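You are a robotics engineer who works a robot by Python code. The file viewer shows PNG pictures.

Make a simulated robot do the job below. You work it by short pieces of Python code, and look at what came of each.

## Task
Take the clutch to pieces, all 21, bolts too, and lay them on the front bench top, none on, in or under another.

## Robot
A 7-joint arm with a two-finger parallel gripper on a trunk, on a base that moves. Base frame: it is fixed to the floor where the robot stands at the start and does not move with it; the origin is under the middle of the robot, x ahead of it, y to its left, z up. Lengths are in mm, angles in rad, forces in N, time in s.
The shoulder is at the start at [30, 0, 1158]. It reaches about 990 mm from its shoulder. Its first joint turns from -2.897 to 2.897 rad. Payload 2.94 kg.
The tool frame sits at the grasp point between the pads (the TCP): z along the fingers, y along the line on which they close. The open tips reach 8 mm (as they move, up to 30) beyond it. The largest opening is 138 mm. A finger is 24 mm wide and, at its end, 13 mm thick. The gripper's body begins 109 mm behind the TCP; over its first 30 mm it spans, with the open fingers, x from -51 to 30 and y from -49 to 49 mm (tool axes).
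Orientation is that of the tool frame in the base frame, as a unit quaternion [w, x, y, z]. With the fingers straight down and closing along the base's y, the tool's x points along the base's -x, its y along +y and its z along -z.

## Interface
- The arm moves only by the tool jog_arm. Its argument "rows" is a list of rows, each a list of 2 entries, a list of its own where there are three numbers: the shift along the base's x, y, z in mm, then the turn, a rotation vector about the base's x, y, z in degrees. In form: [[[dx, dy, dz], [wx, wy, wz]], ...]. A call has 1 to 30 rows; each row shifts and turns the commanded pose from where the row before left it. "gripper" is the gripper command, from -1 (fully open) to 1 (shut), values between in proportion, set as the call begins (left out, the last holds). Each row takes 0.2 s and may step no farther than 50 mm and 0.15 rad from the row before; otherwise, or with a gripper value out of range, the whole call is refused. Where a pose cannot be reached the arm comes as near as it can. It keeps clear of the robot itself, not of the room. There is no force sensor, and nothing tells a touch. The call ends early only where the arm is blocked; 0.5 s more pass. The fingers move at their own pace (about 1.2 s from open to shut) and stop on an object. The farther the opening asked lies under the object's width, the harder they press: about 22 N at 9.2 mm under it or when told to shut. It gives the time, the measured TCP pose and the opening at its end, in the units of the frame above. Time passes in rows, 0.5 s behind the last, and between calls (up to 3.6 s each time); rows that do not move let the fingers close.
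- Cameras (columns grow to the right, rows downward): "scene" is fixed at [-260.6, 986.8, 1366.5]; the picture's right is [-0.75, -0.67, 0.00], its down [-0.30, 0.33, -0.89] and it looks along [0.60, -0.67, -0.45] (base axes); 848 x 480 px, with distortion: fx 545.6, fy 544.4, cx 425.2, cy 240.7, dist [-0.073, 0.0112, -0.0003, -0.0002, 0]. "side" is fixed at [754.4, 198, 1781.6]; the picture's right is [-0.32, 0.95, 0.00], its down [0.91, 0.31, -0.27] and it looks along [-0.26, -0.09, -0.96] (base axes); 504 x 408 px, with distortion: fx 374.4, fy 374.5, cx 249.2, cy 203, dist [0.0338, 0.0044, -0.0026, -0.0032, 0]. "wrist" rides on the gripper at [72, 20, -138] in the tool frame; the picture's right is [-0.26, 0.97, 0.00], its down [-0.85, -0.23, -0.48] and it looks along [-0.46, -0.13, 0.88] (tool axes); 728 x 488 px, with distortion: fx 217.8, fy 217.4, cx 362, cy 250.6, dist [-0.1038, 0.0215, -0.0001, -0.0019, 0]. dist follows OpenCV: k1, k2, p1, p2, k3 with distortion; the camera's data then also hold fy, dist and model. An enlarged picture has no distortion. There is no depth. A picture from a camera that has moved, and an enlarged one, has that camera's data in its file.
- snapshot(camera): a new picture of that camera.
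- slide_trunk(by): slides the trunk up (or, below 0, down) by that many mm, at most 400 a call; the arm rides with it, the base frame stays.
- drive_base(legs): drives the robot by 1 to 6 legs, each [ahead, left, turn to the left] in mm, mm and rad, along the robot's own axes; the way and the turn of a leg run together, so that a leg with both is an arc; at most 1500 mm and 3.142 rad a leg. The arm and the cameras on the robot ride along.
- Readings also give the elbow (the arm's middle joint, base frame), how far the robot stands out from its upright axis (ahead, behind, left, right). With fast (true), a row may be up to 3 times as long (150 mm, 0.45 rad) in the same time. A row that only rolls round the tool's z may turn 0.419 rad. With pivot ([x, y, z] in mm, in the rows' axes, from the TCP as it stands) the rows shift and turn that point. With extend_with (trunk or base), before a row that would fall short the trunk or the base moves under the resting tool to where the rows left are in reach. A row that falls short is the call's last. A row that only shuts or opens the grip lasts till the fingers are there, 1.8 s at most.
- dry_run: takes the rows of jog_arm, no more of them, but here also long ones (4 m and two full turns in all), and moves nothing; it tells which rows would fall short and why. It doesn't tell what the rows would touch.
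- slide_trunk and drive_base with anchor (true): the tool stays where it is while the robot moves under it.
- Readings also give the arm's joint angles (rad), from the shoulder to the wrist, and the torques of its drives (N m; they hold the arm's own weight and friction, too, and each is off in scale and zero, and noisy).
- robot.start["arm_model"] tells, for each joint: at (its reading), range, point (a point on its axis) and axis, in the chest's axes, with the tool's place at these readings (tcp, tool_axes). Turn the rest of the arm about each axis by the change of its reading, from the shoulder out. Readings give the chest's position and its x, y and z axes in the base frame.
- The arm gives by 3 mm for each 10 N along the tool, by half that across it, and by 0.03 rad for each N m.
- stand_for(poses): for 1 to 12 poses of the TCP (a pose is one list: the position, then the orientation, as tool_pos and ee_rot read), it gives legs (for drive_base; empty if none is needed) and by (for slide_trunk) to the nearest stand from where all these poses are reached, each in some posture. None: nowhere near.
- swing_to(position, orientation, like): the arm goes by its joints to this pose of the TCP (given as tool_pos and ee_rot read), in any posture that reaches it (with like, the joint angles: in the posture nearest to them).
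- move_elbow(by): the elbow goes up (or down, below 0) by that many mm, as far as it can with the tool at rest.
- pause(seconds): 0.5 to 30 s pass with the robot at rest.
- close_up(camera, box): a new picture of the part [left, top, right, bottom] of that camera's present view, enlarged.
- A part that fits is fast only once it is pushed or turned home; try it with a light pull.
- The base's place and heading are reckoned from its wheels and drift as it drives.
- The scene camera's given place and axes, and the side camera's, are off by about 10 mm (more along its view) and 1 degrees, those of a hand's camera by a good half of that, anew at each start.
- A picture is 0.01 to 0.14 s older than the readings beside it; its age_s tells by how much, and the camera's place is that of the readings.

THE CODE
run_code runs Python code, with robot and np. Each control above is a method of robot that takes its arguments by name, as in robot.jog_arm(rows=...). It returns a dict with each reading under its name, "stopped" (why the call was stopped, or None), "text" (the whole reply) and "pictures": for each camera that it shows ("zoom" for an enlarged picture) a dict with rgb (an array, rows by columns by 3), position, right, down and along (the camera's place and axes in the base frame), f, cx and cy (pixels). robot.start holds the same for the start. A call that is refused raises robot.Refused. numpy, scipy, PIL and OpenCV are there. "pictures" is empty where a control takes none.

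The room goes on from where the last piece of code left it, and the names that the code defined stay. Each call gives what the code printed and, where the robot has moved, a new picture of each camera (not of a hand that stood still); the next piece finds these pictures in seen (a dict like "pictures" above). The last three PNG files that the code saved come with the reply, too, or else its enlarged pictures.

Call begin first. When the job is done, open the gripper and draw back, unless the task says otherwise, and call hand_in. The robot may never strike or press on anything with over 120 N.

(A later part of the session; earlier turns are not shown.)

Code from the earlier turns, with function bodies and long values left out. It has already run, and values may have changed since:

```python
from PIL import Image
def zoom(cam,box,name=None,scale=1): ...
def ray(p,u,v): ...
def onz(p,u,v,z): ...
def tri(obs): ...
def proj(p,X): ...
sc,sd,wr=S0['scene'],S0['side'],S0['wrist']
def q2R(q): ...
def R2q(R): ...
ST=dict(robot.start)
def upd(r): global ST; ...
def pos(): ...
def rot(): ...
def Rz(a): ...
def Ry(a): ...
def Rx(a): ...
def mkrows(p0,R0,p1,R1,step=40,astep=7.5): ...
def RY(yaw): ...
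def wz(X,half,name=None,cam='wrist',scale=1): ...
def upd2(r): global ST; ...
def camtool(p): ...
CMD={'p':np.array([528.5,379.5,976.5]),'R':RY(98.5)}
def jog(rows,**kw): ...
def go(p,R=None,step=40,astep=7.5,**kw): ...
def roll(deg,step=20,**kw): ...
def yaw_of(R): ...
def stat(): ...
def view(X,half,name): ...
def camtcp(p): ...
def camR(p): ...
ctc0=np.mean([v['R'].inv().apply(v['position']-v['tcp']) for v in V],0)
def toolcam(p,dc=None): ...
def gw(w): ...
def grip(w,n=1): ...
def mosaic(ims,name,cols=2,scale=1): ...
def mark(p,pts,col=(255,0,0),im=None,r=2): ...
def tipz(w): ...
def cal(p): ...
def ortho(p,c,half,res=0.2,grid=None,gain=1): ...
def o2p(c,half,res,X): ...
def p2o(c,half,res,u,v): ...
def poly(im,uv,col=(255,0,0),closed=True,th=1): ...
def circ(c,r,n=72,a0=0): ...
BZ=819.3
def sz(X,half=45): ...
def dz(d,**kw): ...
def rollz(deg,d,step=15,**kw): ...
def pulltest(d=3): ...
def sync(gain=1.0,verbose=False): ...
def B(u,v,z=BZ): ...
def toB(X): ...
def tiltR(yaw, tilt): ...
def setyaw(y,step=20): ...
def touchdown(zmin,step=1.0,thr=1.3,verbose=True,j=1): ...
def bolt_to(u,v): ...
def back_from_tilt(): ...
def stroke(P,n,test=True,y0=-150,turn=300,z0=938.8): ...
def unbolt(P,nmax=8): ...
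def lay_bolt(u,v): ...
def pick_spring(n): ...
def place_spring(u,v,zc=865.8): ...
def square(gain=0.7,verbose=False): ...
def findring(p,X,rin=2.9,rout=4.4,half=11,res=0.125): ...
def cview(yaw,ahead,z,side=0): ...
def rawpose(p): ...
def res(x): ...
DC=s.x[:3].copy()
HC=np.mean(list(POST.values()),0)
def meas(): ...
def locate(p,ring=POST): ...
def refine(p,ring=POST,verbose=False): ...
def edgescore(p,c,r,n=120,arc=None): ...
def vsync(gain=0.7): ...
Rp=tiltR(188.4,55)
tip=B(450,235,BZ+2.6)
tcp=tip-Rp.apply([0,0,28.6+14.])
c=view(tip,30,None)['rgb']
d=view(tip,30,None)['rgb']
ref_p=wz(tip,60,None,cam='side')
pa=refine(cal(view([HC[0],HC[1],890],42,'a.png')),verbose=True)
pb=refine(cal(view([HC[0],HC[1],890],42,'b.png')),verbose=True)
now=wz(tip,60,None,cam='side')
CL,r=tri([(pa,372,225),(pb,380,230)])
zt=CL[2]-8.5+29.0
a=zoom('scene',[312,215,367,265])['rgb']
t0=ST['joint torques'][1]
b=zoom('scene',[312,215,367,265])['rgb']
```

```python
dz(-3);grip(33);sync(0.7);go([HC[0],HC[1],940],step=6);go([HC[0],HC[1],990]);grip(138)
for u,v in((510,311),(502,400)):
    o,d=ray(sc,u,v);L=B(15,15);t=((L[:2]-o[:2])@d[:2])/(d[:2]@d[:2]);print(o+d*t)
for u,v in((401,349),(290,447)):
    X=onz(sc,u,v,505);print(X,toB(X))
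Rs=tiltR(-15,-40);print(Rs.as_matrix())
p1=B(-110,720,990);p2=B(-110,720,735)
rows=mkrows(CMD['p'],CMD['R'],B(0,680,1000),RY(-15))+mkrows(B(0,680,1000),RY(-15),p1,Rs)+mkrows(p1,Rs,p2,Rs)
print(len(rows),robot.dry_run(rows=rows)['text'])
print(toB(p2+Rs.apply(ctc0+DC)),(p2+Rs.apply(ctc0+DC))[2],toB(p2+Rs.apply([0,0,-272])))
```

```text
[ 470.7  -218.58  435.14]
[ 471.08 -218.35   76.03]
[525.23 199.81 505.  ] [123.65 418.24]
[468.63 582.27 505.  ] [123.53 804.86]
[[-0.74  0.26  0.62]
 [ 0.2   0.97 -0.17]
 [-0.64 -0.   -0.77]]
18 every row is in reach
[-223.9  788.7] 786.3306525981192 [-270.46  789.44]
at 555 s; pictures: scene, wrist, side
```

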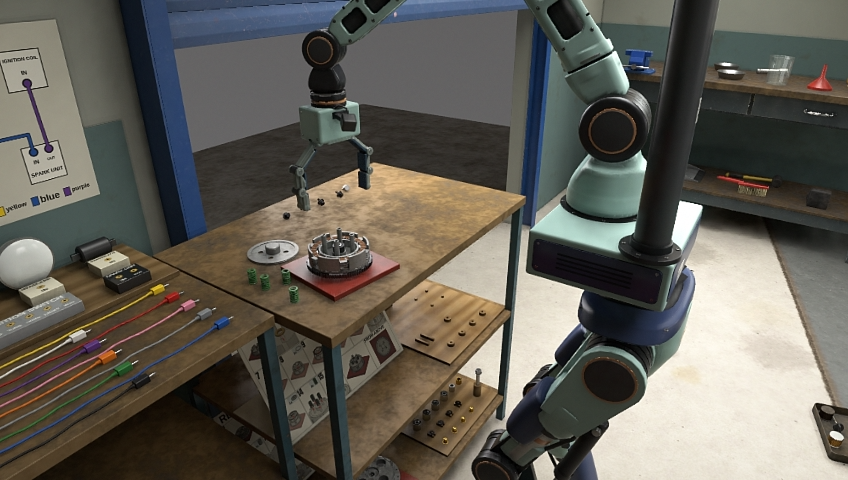

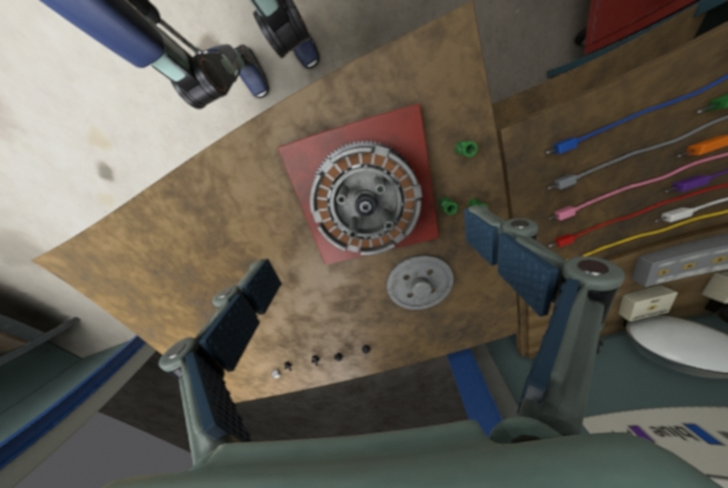

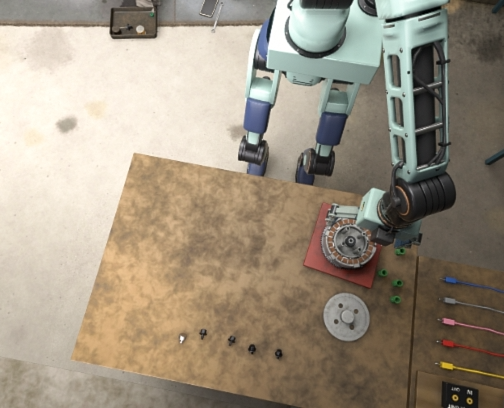

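```python
go(B(0,680,1000),RY(-15));go(B(-120,720,990),Rs,astep=6);go(B(-120,720,850),step=30);stat()
go(B(-120,720,710),step=30);stat()
```

```text
t 559.4 cmd [240.11 462.75 850.  ] yaw -15.0 err [ 0.39 -0.85 -1.6 ] [-0.31 -0.19 -0.02] w 138.0 q [-1.314, 0.777, 0.15, 2.169, -1.155, 0.869, 2.916] tq [0.65, -19.29, 0.15, -2.09, -0.24, 1.34, 0.09]
t 560.8 cmd [240.11 462.75 710.  ] yaw -15.0 err [-1.01 -1.35  0.6 ] [-0.31 -0.19 -0.02] w 138.0 q [-1.642, 1.183, -0.192, 1.976, -1.056, 0.538, 3.014] tq [0.2, -20.92, -2.53, -0.71, -0.14, 1.36, 0.06]
at 561 s; pictures: scene, wrist, side
```

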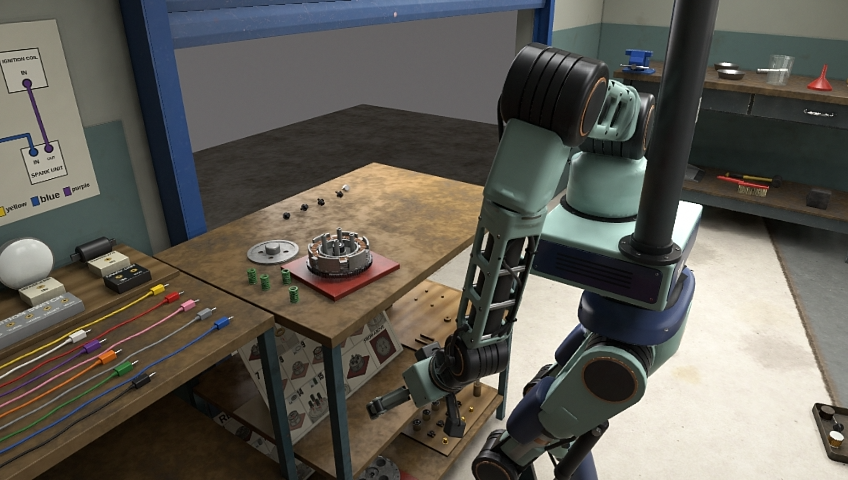

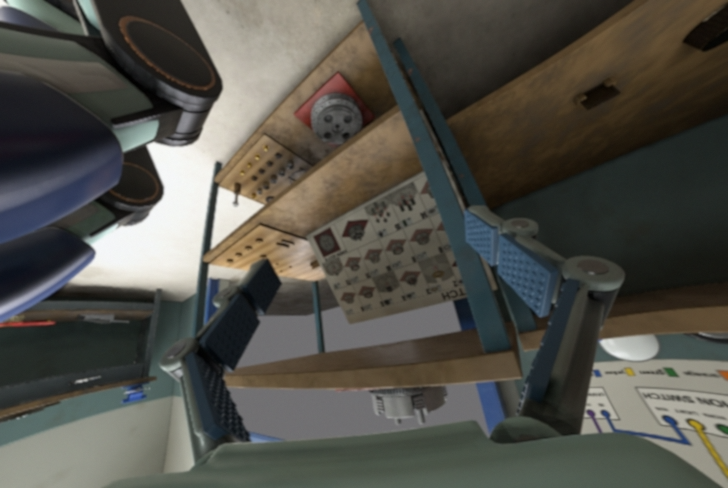

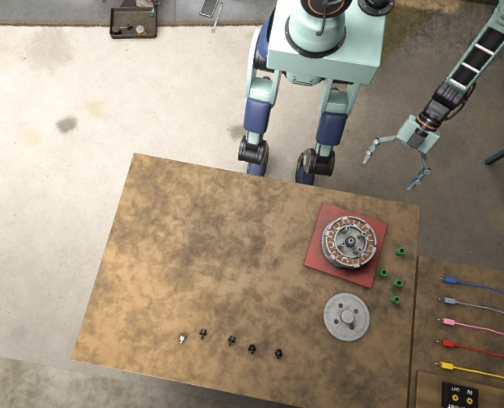

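```python
def zr(box,name,scale=2):
    p=zoom('wrist',box);im=Image.fromarray(p['rgb']).rotate(180).rotate(-17,resample=Image.BICUBIC)
    im=im.resize((int(im.width*scale),int(im.height*scale)),Image.LANCZOS)
    a=np.array(im).astype(float);a=255*np.clip((a-a.min())/(np.percentile(a,99.5)-a.min()),0,1);Image.fromarray(a.astype(np.uint8)).save(name)
zr([340,235,470,325],'a.png');zr([310,180,450,280],'b.png')
```

```text
at 561 s; pictures: a.png, b.png
```

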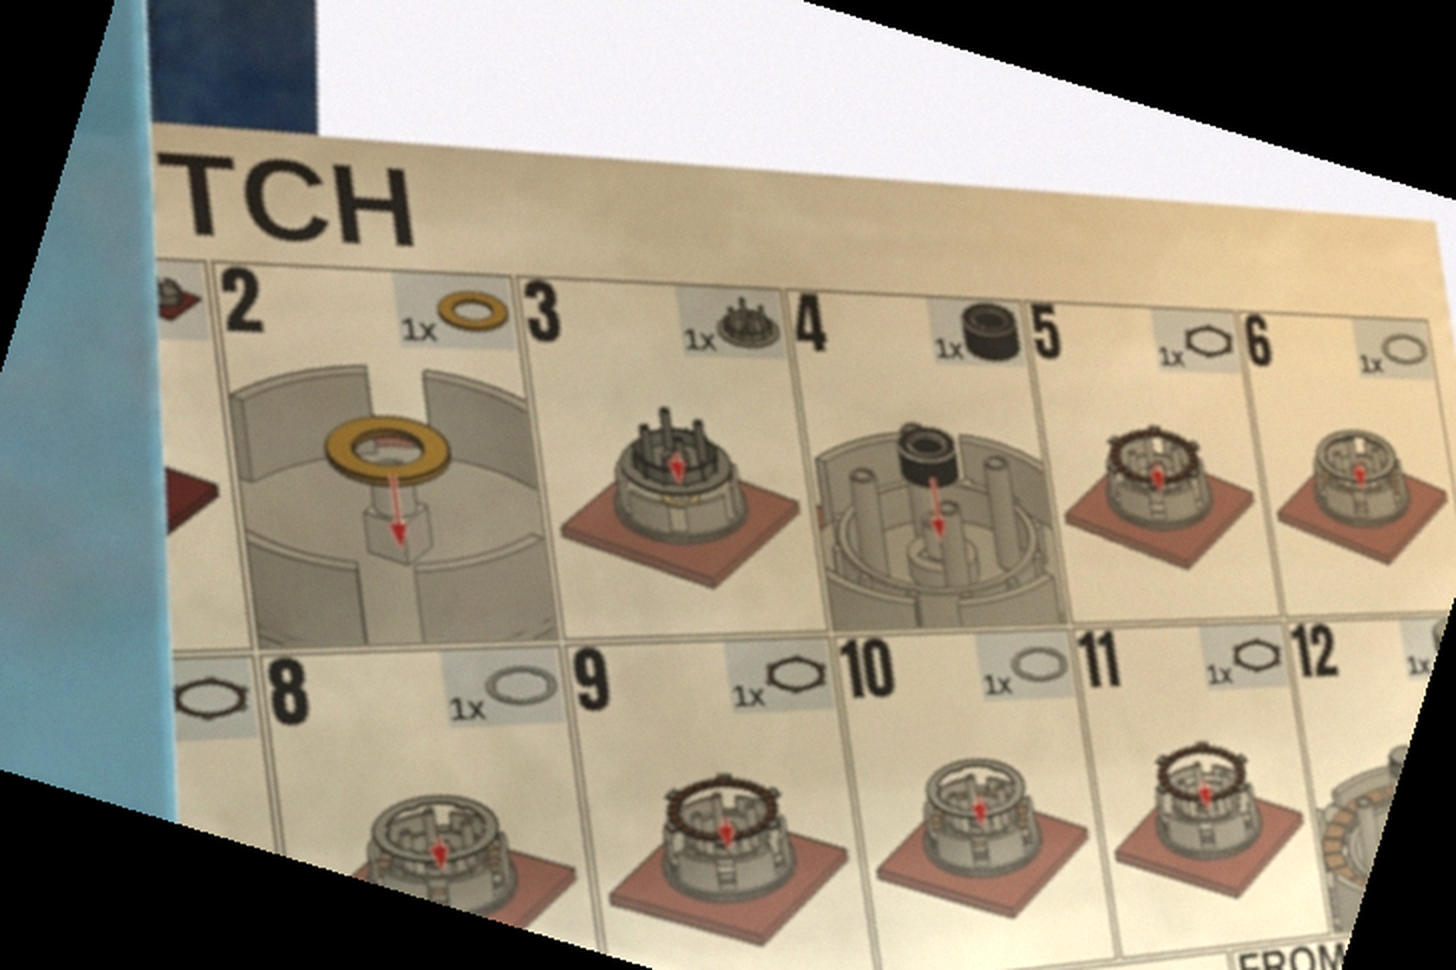

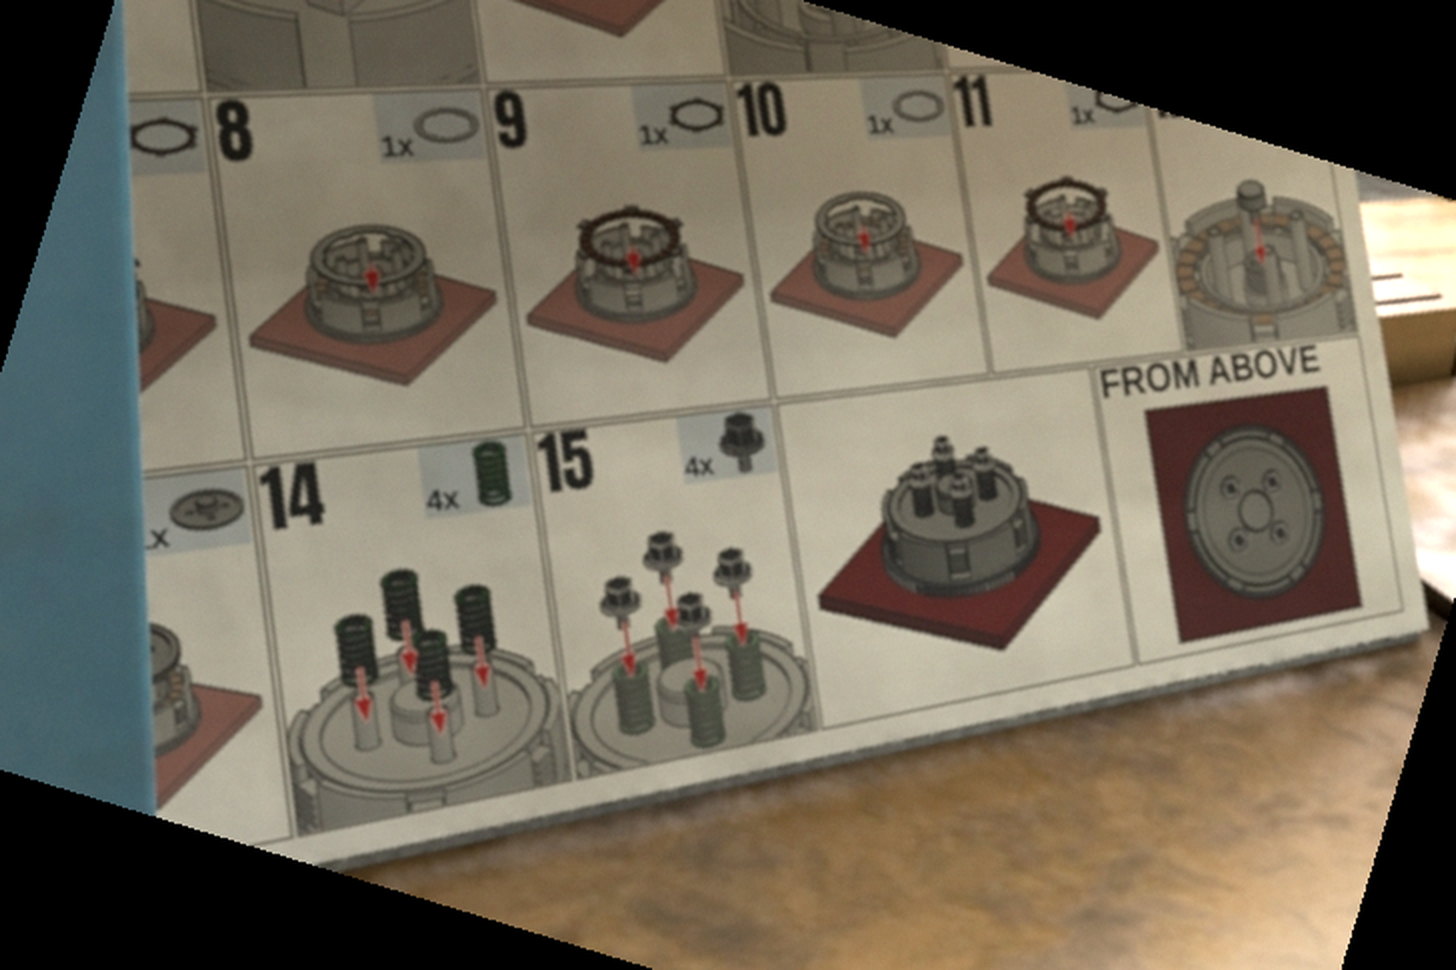

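```python
Rs2=tiltR(10,-40)
rows=mkrows(CMD['p'],CMD['R'],B(-110,670,710),Rs2,20,5)
t=robot.dry_run(rows=rows)['text'];print(t)
if 'every' in t:
    jog(rows);stat()
```

```text
would fall short: row 2, 3, 4, 5 (row 2: the arm would meet the robot's body; short by 9.0 mm and 0.087 rad; another posture of the arm reaches the last pose; with extend_with the robot looks for a place from which the rows are in reach)
at 561 s; pictures: scene, wrist, side
```

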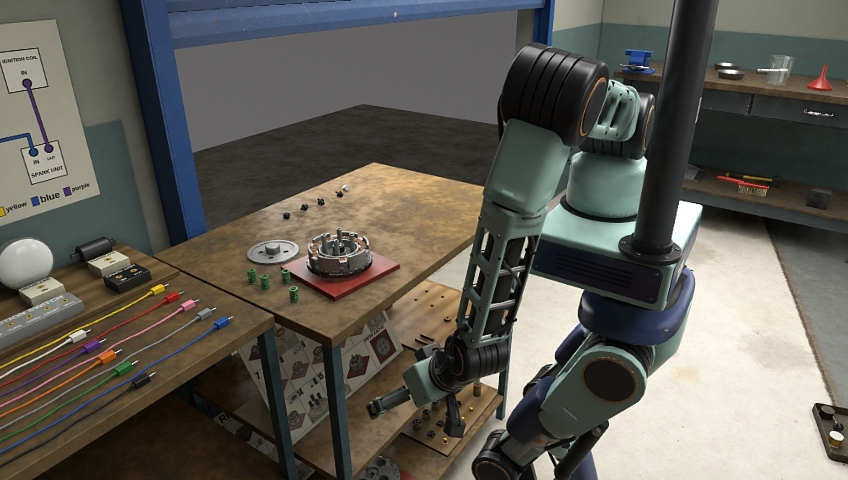

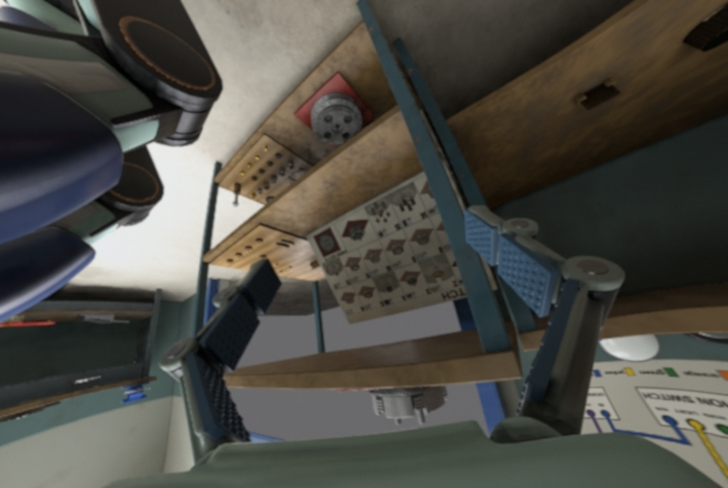

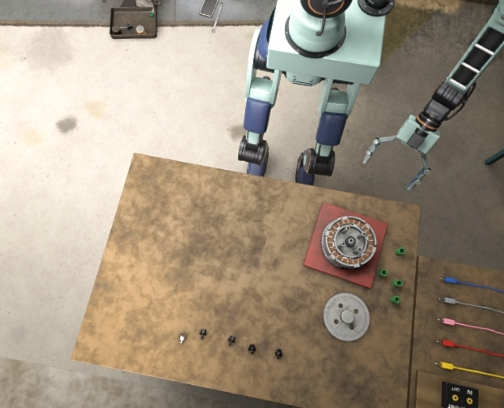

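```python
for tgt in (B(-92,685,720),B(-92,695,720),B(-95,700,740)):
    rows=mkrows(CMD['p'],CMD['R'],tgt,Rs,15,5)
    t=robot.dry_run(rows=rows)['text'];print(t)
    if 'every' in t:
        jog(rows);stat();break
zr([410,240,500,310],'a.png',1.5)
```

```text
every row is in reach
t 562.0 cmd [272.92 432.21 720.  ] yaw -15.0 err [-0.72  1.19  0.6 ] [-0.21  0.05  0.13] w 138.0 q [-1.744, 1.196, -0.374, 2.086, -1.025, 0.339, 3.004] tq [0.33, -20.0, -3.31, 0.23, 0.03, 1.54, 0.0]
at 562 s; pictures: scene, wrist, side, a.png
```

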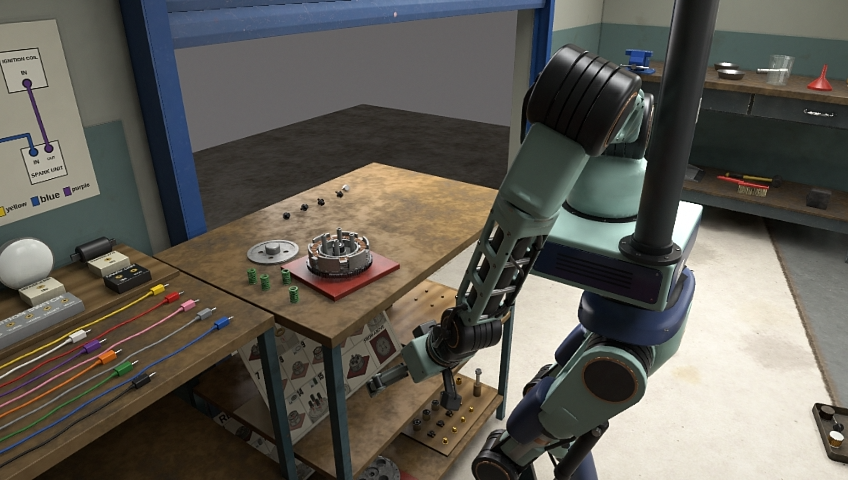

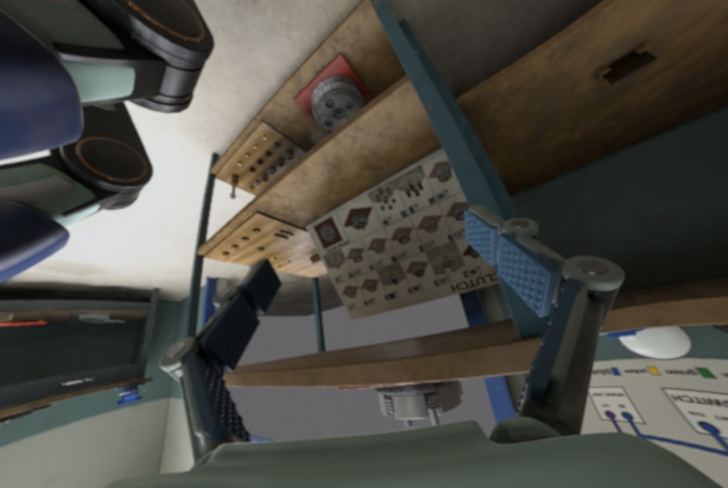

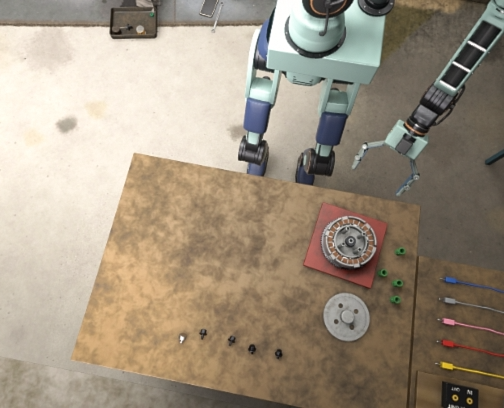

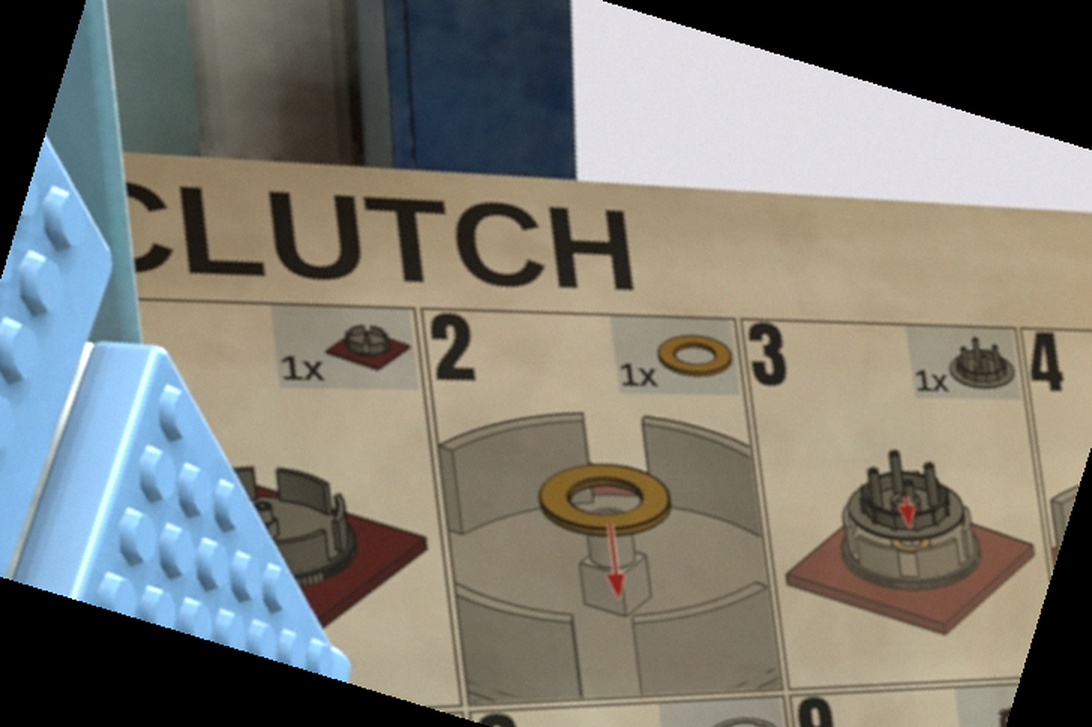

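```python
def safego(p,R=None,step=30,astep=6,**kw):
    if R is None:R=CMD['R']
    rows=mkrows(CMD['p'],CMD['R'],p,R,step,astep)
    t=robot.dry_run(rows=rows[:30])['text'];assert 'every row' in t,t
    return jog(rows,**kw)
safego(B(-120,720,730));safego(B(-120,720,990));safego(B(0,680,1000),RY(-15));safego([HC[0],HC[1],985],RY(0));CMD['yaw']=0
sync();square();stat()
go([HC[0]+40,HC[1]-18,950]);pa=refine(cal(view([HC[0],HC[1],875],88,None)),verbose=True)
c=np.r_[HC[:2],875.3];im=ortho(pa,c,70,0.125)
for r in(43.7,54.5,62.3):poly(im,o2p(c,70,0.125,circ(c,r)))
Image.fromarray(im).save('a.png')
```

```text
t 569.7 cmd [517.54 375.85 985.6 ] yaw -0.0 err [1.06 1.85 0.  ] [0.   0.11 0.11] w 138.0 q [-0.422, 0.52, -0.079, 1.742, 0.051, 0.883, 0.473] tq [-0.22, -21.26, -0.6, -6.71, -0.05, -0.08, 0.1]
refine 4 [ 0.35 -0.03 -0.36]
at 571 s; pictures: scene, wrist, side, a.png
```

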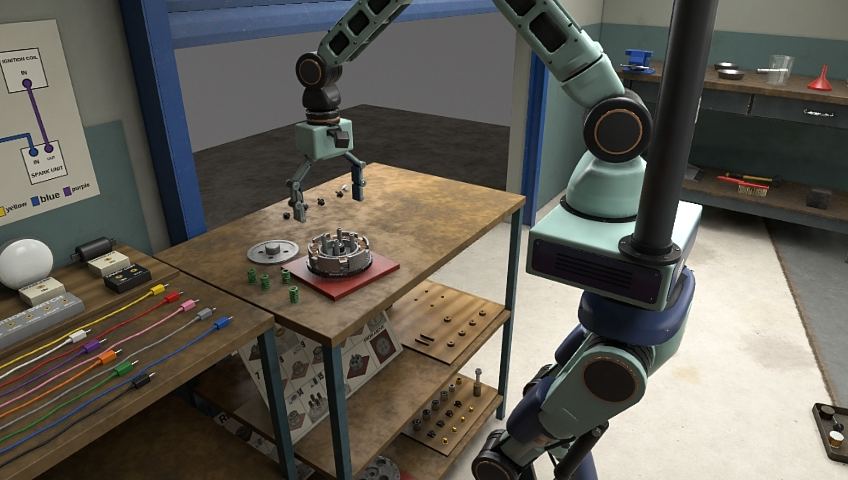

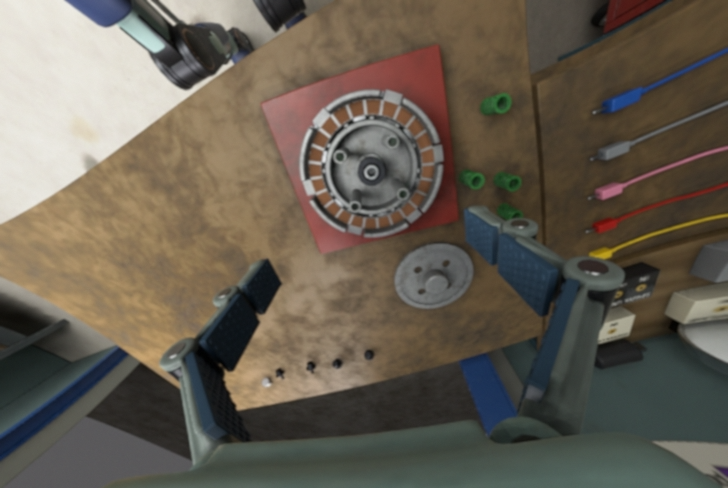

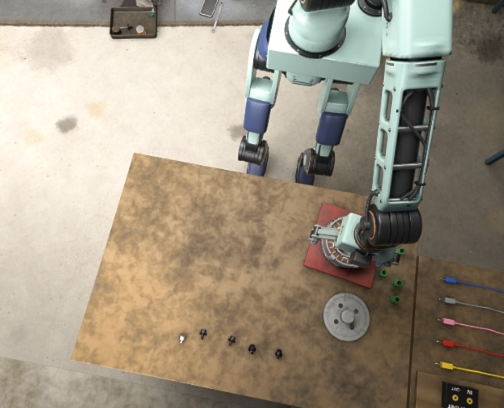

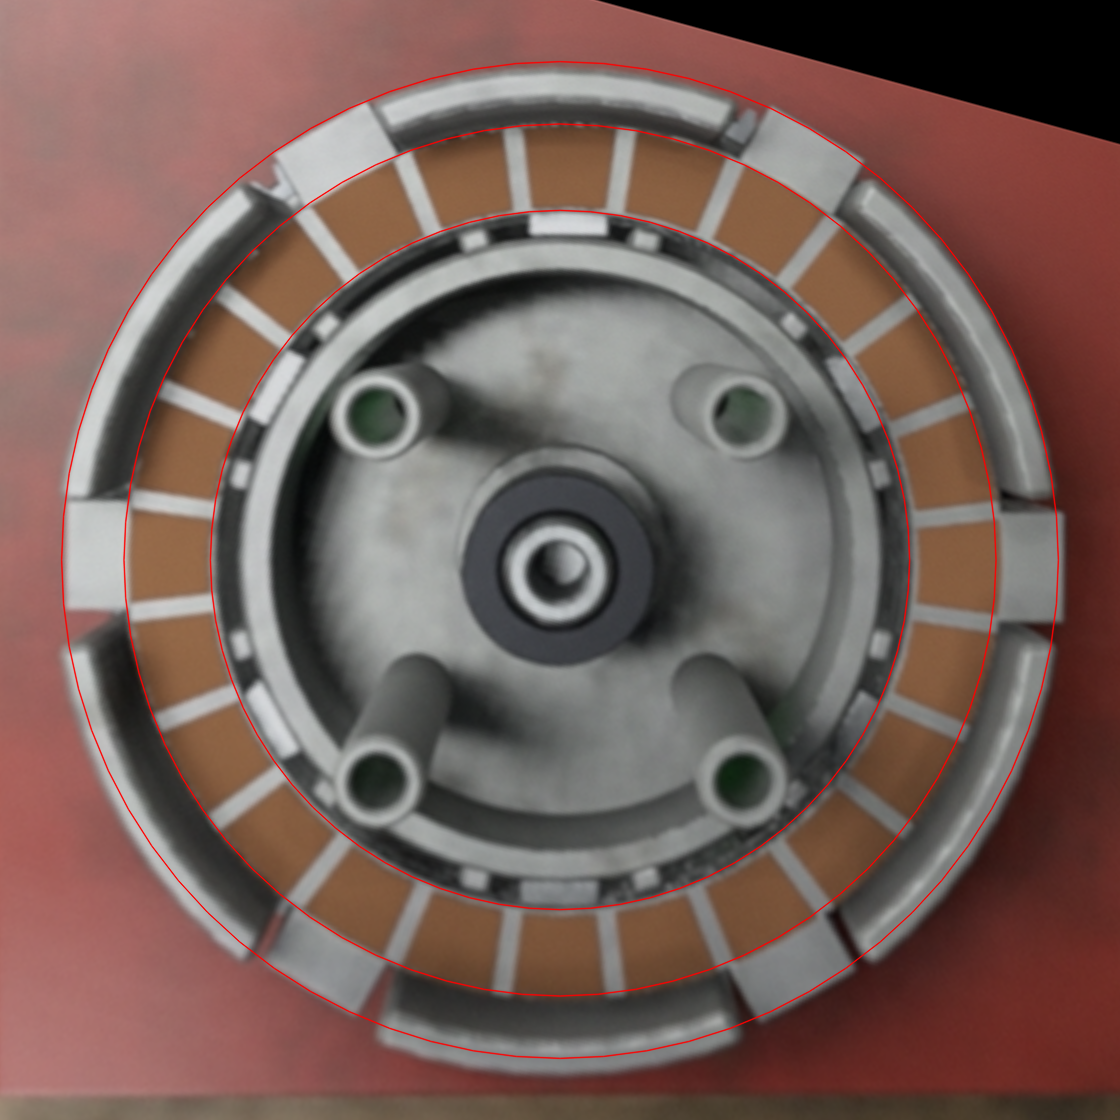

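```python
X=B(150,330);go([X[0],X[1],985]);go([X[0],X[1],860]);sync();square()
TZ={}
for w in (125,109):
    grip(w);z0=BZ+tipz(w)
    go([X[0],X[1],z0+8],step=10);sync();go([X[0],X[1],z0+3.5])
    zs=[]
    print(touchdown(z0-5,thr=2.0,verbose=False),ST['width'])
    for k in range(4):
        zs.append(meas()[2]);upd(robot.jog_arm(rows=[[[0.0,0.3*(-1)**k,0],[0,0,0]]]))
    print(w,np.array(zs),'tip',np.mean(zs)-BZ,tipz(w),ST['joint torques'][1]);TZ[w]=np.mean(zs)-BZ
    if w==125: p=wz(X+[0,0,10],90,'a.png',cam='scene')
    dz(20)
```

```text
True 125.6
125 [834.3  834.34 834.34 834.34] tip 15.032000778214183 12.8 -19.96
True 109.7
109 [839.67 839.6  839.66 839.66] tip 20.34767445244654 18.26666666666667 -19.42
at 585 s; pictures: scene, wrist, side, a.png
```

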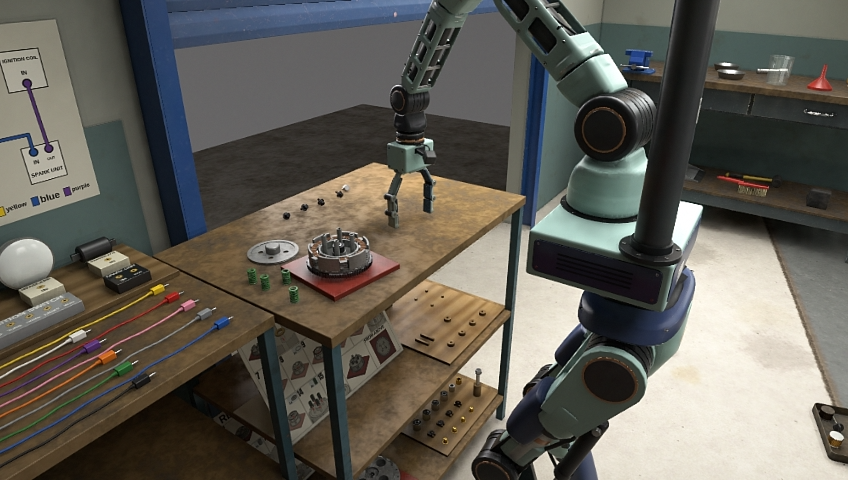

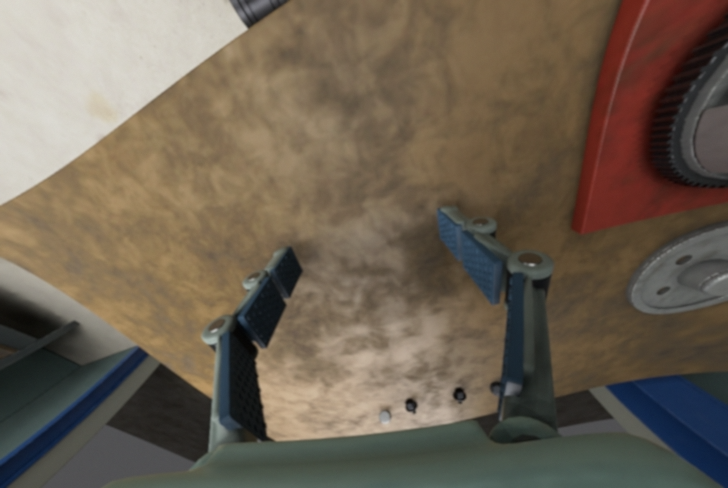

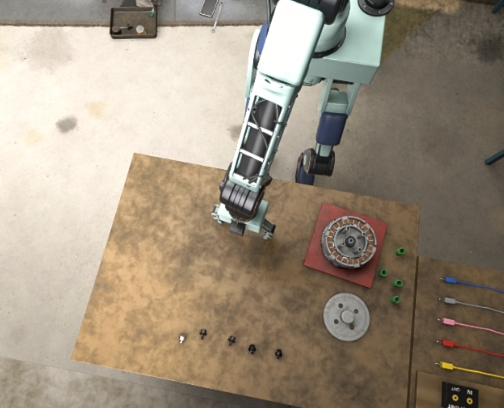

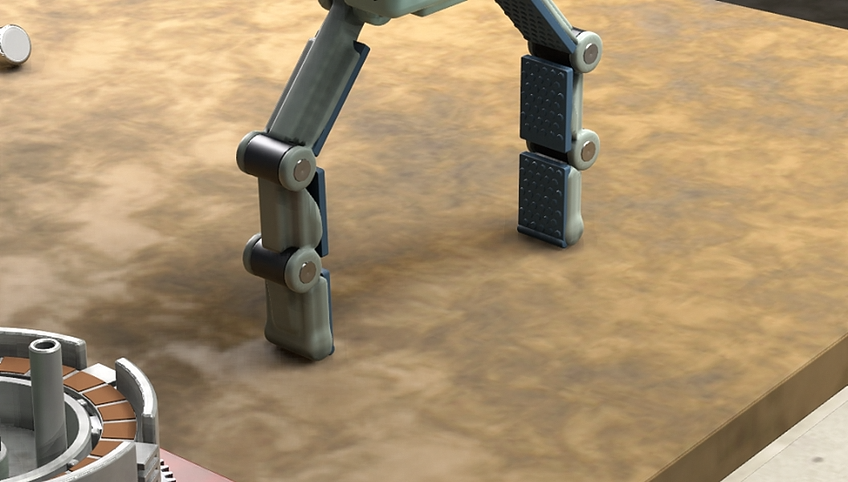

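```python
BZ=820.0
def tipz(w): return float(np.interp(w,[0,20,35,55,75,90,109.7,120,125.6,132,138],[26.5,28.7,29.4,29.2,27.2,24.6,19.6,16.3,14.3,11.3,8]))
go([X[0],X[1],960],gripper=gw(135));go([HC[0],HC[1],960]);setyaw(-60.8);square()
go([HC[0],HC[1],915],step=12);print(vsync());square();go([HC[0],HC[1],903]);go([HC[0],HC[1],887.3],step=5);stat()
grip(130)
p=refine(cal(view([HC[0],HC[1],880],75,'b.png')),verbose=True);print(p['t'],pos())
zoom('scene',[340,235,390,280],'a.png',1.5);
```

```text
[-2.13 -1.5   0.63]
t 593.7 cmd [518.16 377.22 887.3 ] yaw -60.8 err [ 1.64  1.58 -0.9 ] [ 0.12  0.2  -0.13] w 134.8 q [-0.56, 0.714, -0.26, 1.773, 0.274, 0.691, 1.363] tq [0.41, -21.93, -1.36, -6.04, 0.05, -0.05, 0.0]
refine 4 [ 0.82 -0.4   1.84]
[519.8  377.76 887.62] [519.9 378.8 886.4]
at 594 s; pictures: scene, wrist, side, b.png, a.png
```

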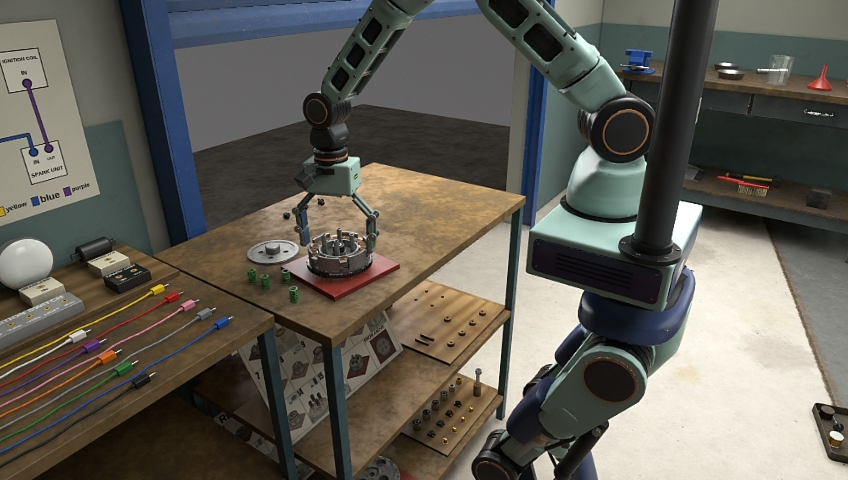

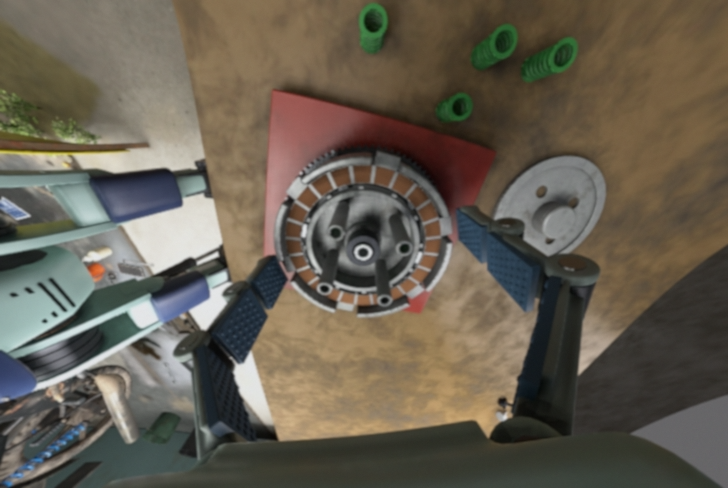

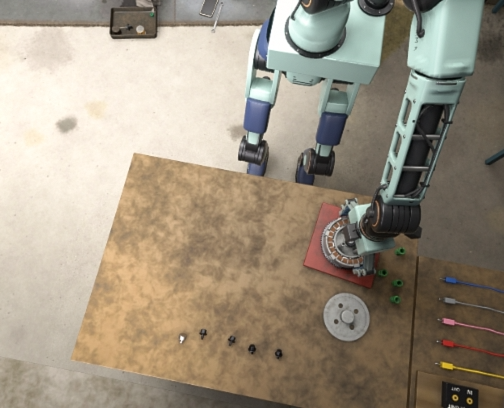

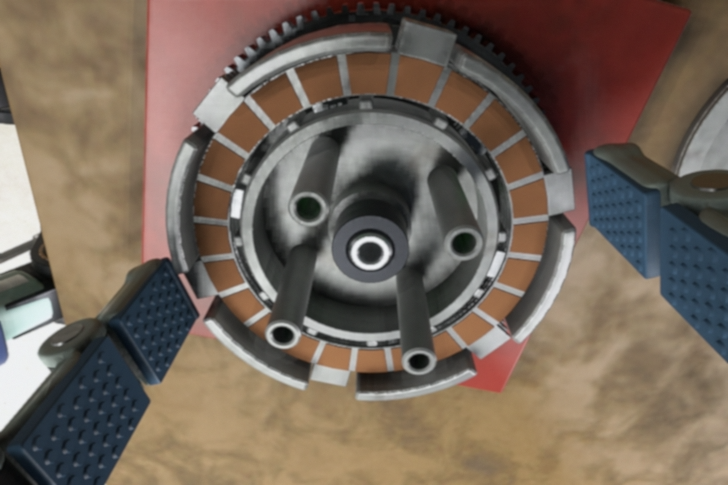

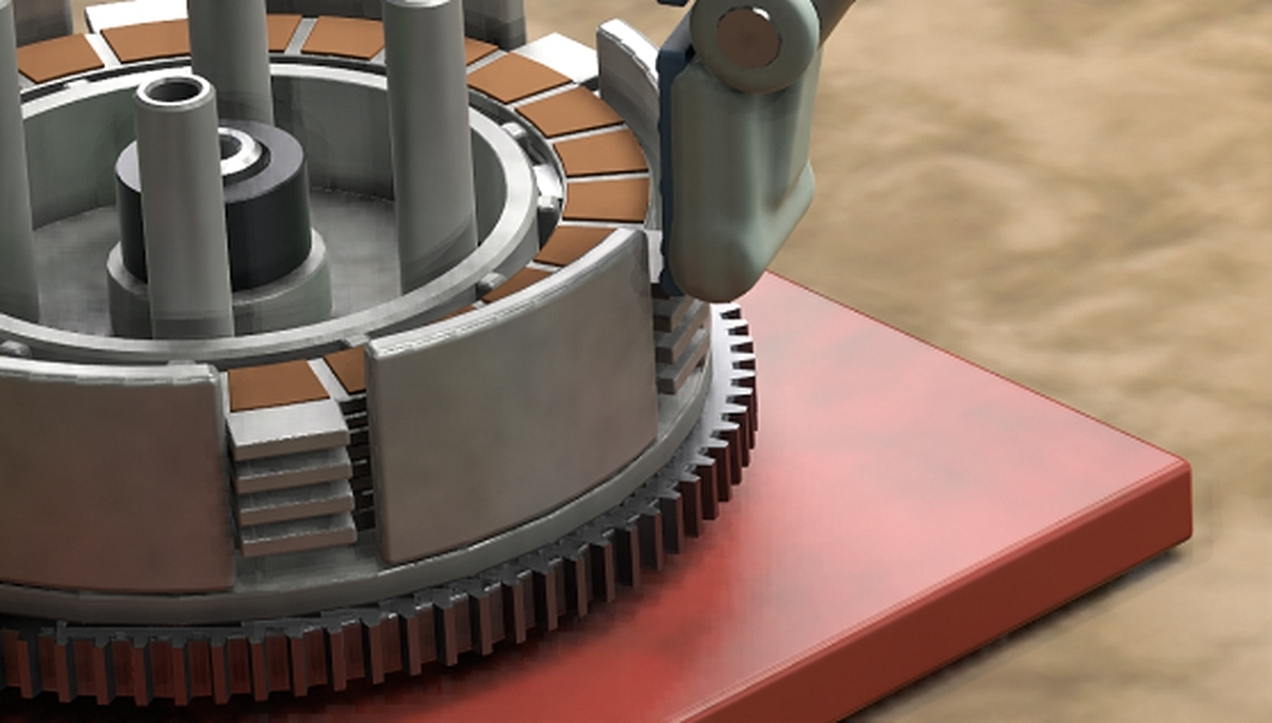

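```python
CMD['p']=np.array([519.7,378.0,887.2]);go([HC[0],HC[1]+0.2,885.9]);stat()
grip(117);stat()
a=zoom('scene',[340,235,390,280])['rgb']
t0=ST['joint torques'][1]
dz(5,step=2);stat()
b=zoom('scene',[340,235,390,280])['rgb']
mosaic([a,b],'a.png',1,1.3)
```

```text
t 594.7 cmd [518.16 377.42 885.9 ] yaw -60.8 err [ 1.14 -0.72 -0.1 ] [ 0.12  0.2  -0.13] w 130.0 q [-0.56, 0.714, -0.26, 1.777, 0.274, 0.686, 1.363] tq [0.43, -22.17, -1.37, -5.57, 0.05, -0.07, 0.01]
t 595.5 cmd [518.16 377.42 885.9 ] yaw -60.8 err [0.84 0.98 0.6 ] [0.02 0.26 0.13] w 123.5 q [-0.56, 0.712, -0.26, 1.775, 0.272, 0.693, 1.361] tq [0.14, -19.37, -1.27, -5.4, -0.09, -0.13, -0.05]
t 596.3 cmd [518.16 377.42 890.9 ] yaw -60.8 err [ 1.04  0.78 -2.5 ] [ 0.14 -0.21  0.13] w 123.2 q [-0.564, 0.703, -0.262, 1.787, 0.272, 0.679, 1.361] tq [-0.52, -24.47, -0.49, -6.42, 0.39, 0.53, 0.09]
at 596 s; pictures: scene, wrist, side, a.png
```

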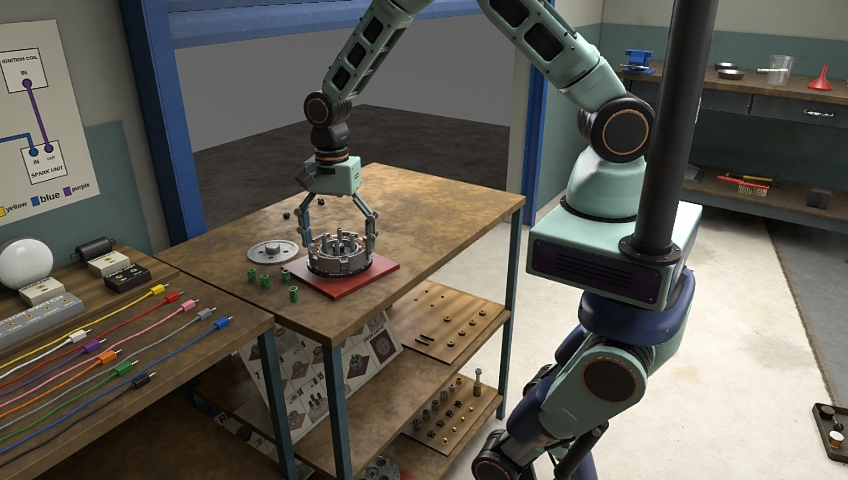

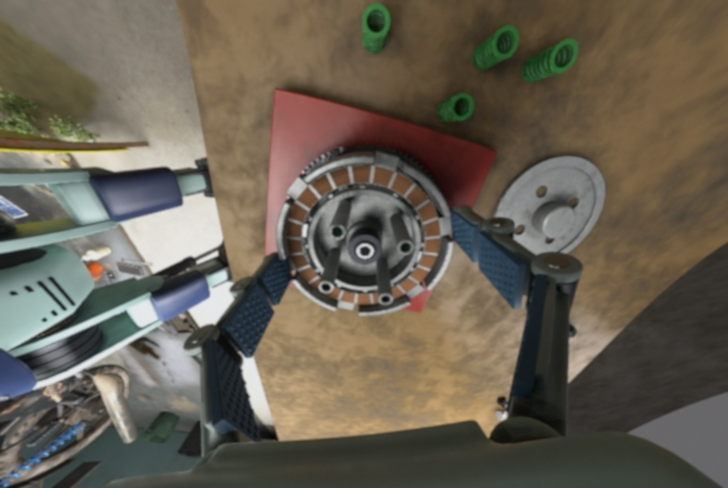

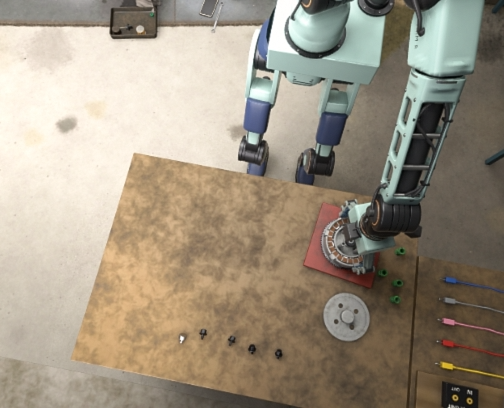

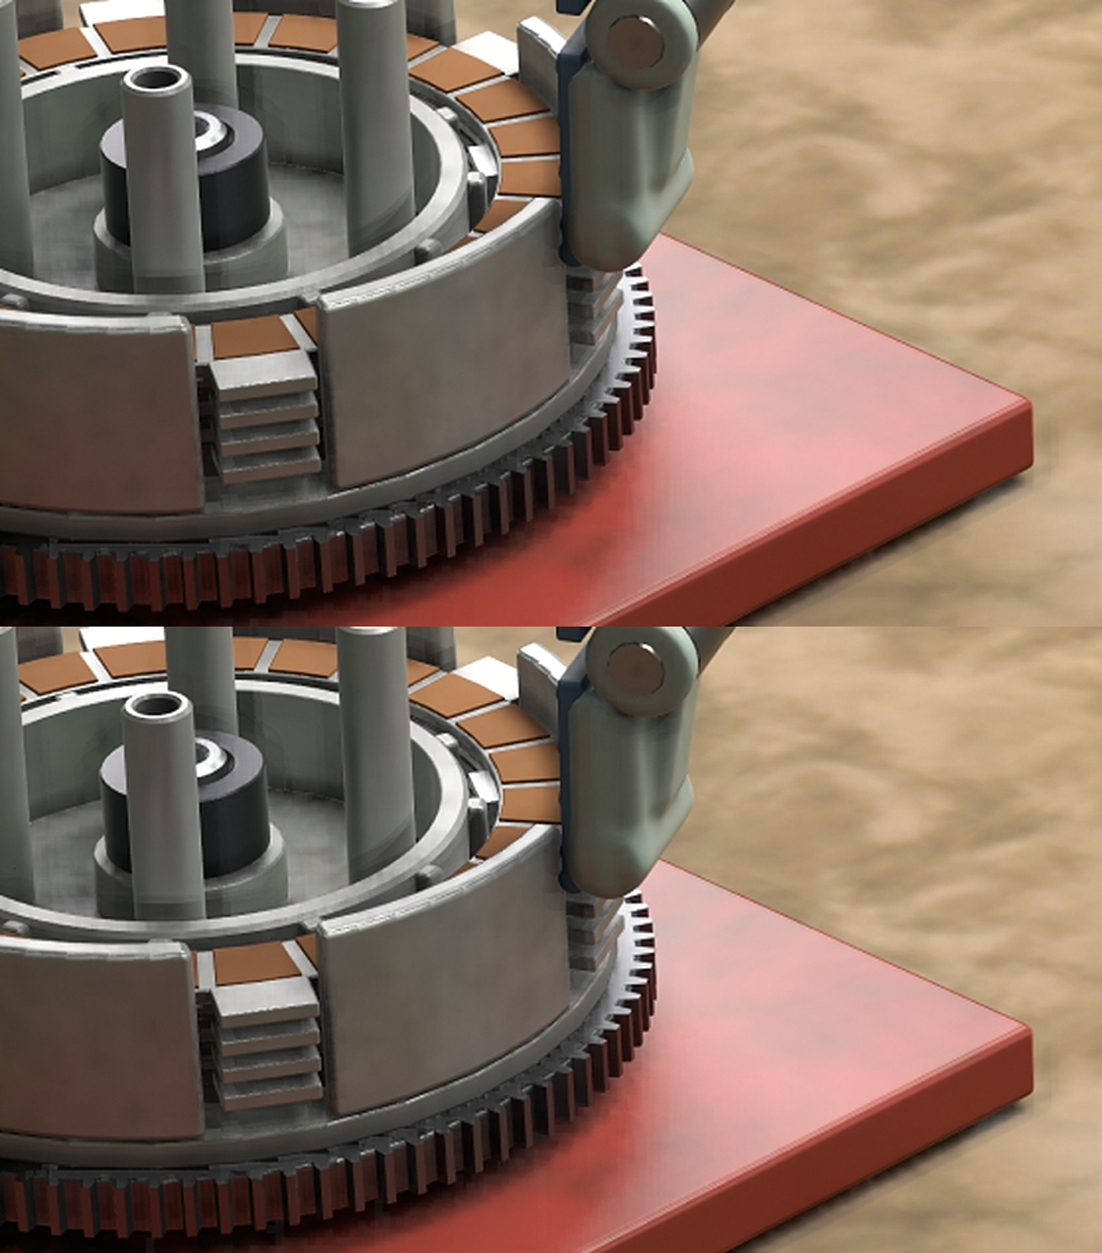

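```python
def tips(name,w=None,half=20):
    w=ST['width'] if w is None else w
    ims=[]
    for s_ in(-1,1):
        X=pos()+rot().apply([0,s_*(w/2-3),tipz(w)]);ims.append(cal(view(X,half,None)))
    mosaic([(255*(i['rgb']/255.)**0.7).astype(np.uint8) for i in ims],name,2);return ims
ims=tips('a.png')
p=refine(cal(view([HC[0],HC[1],880],75,None)),verbose=True);print(p['t'],pos())
zoom('scene',[295,220,345,265],'b.png',1.3);
```

```text
refine 4 [0.64 0.58 1.24]
[519.26 377.55 888.76] [519.2 378.2 888.4]
at 596 s; pictures: a.png, b.png
```

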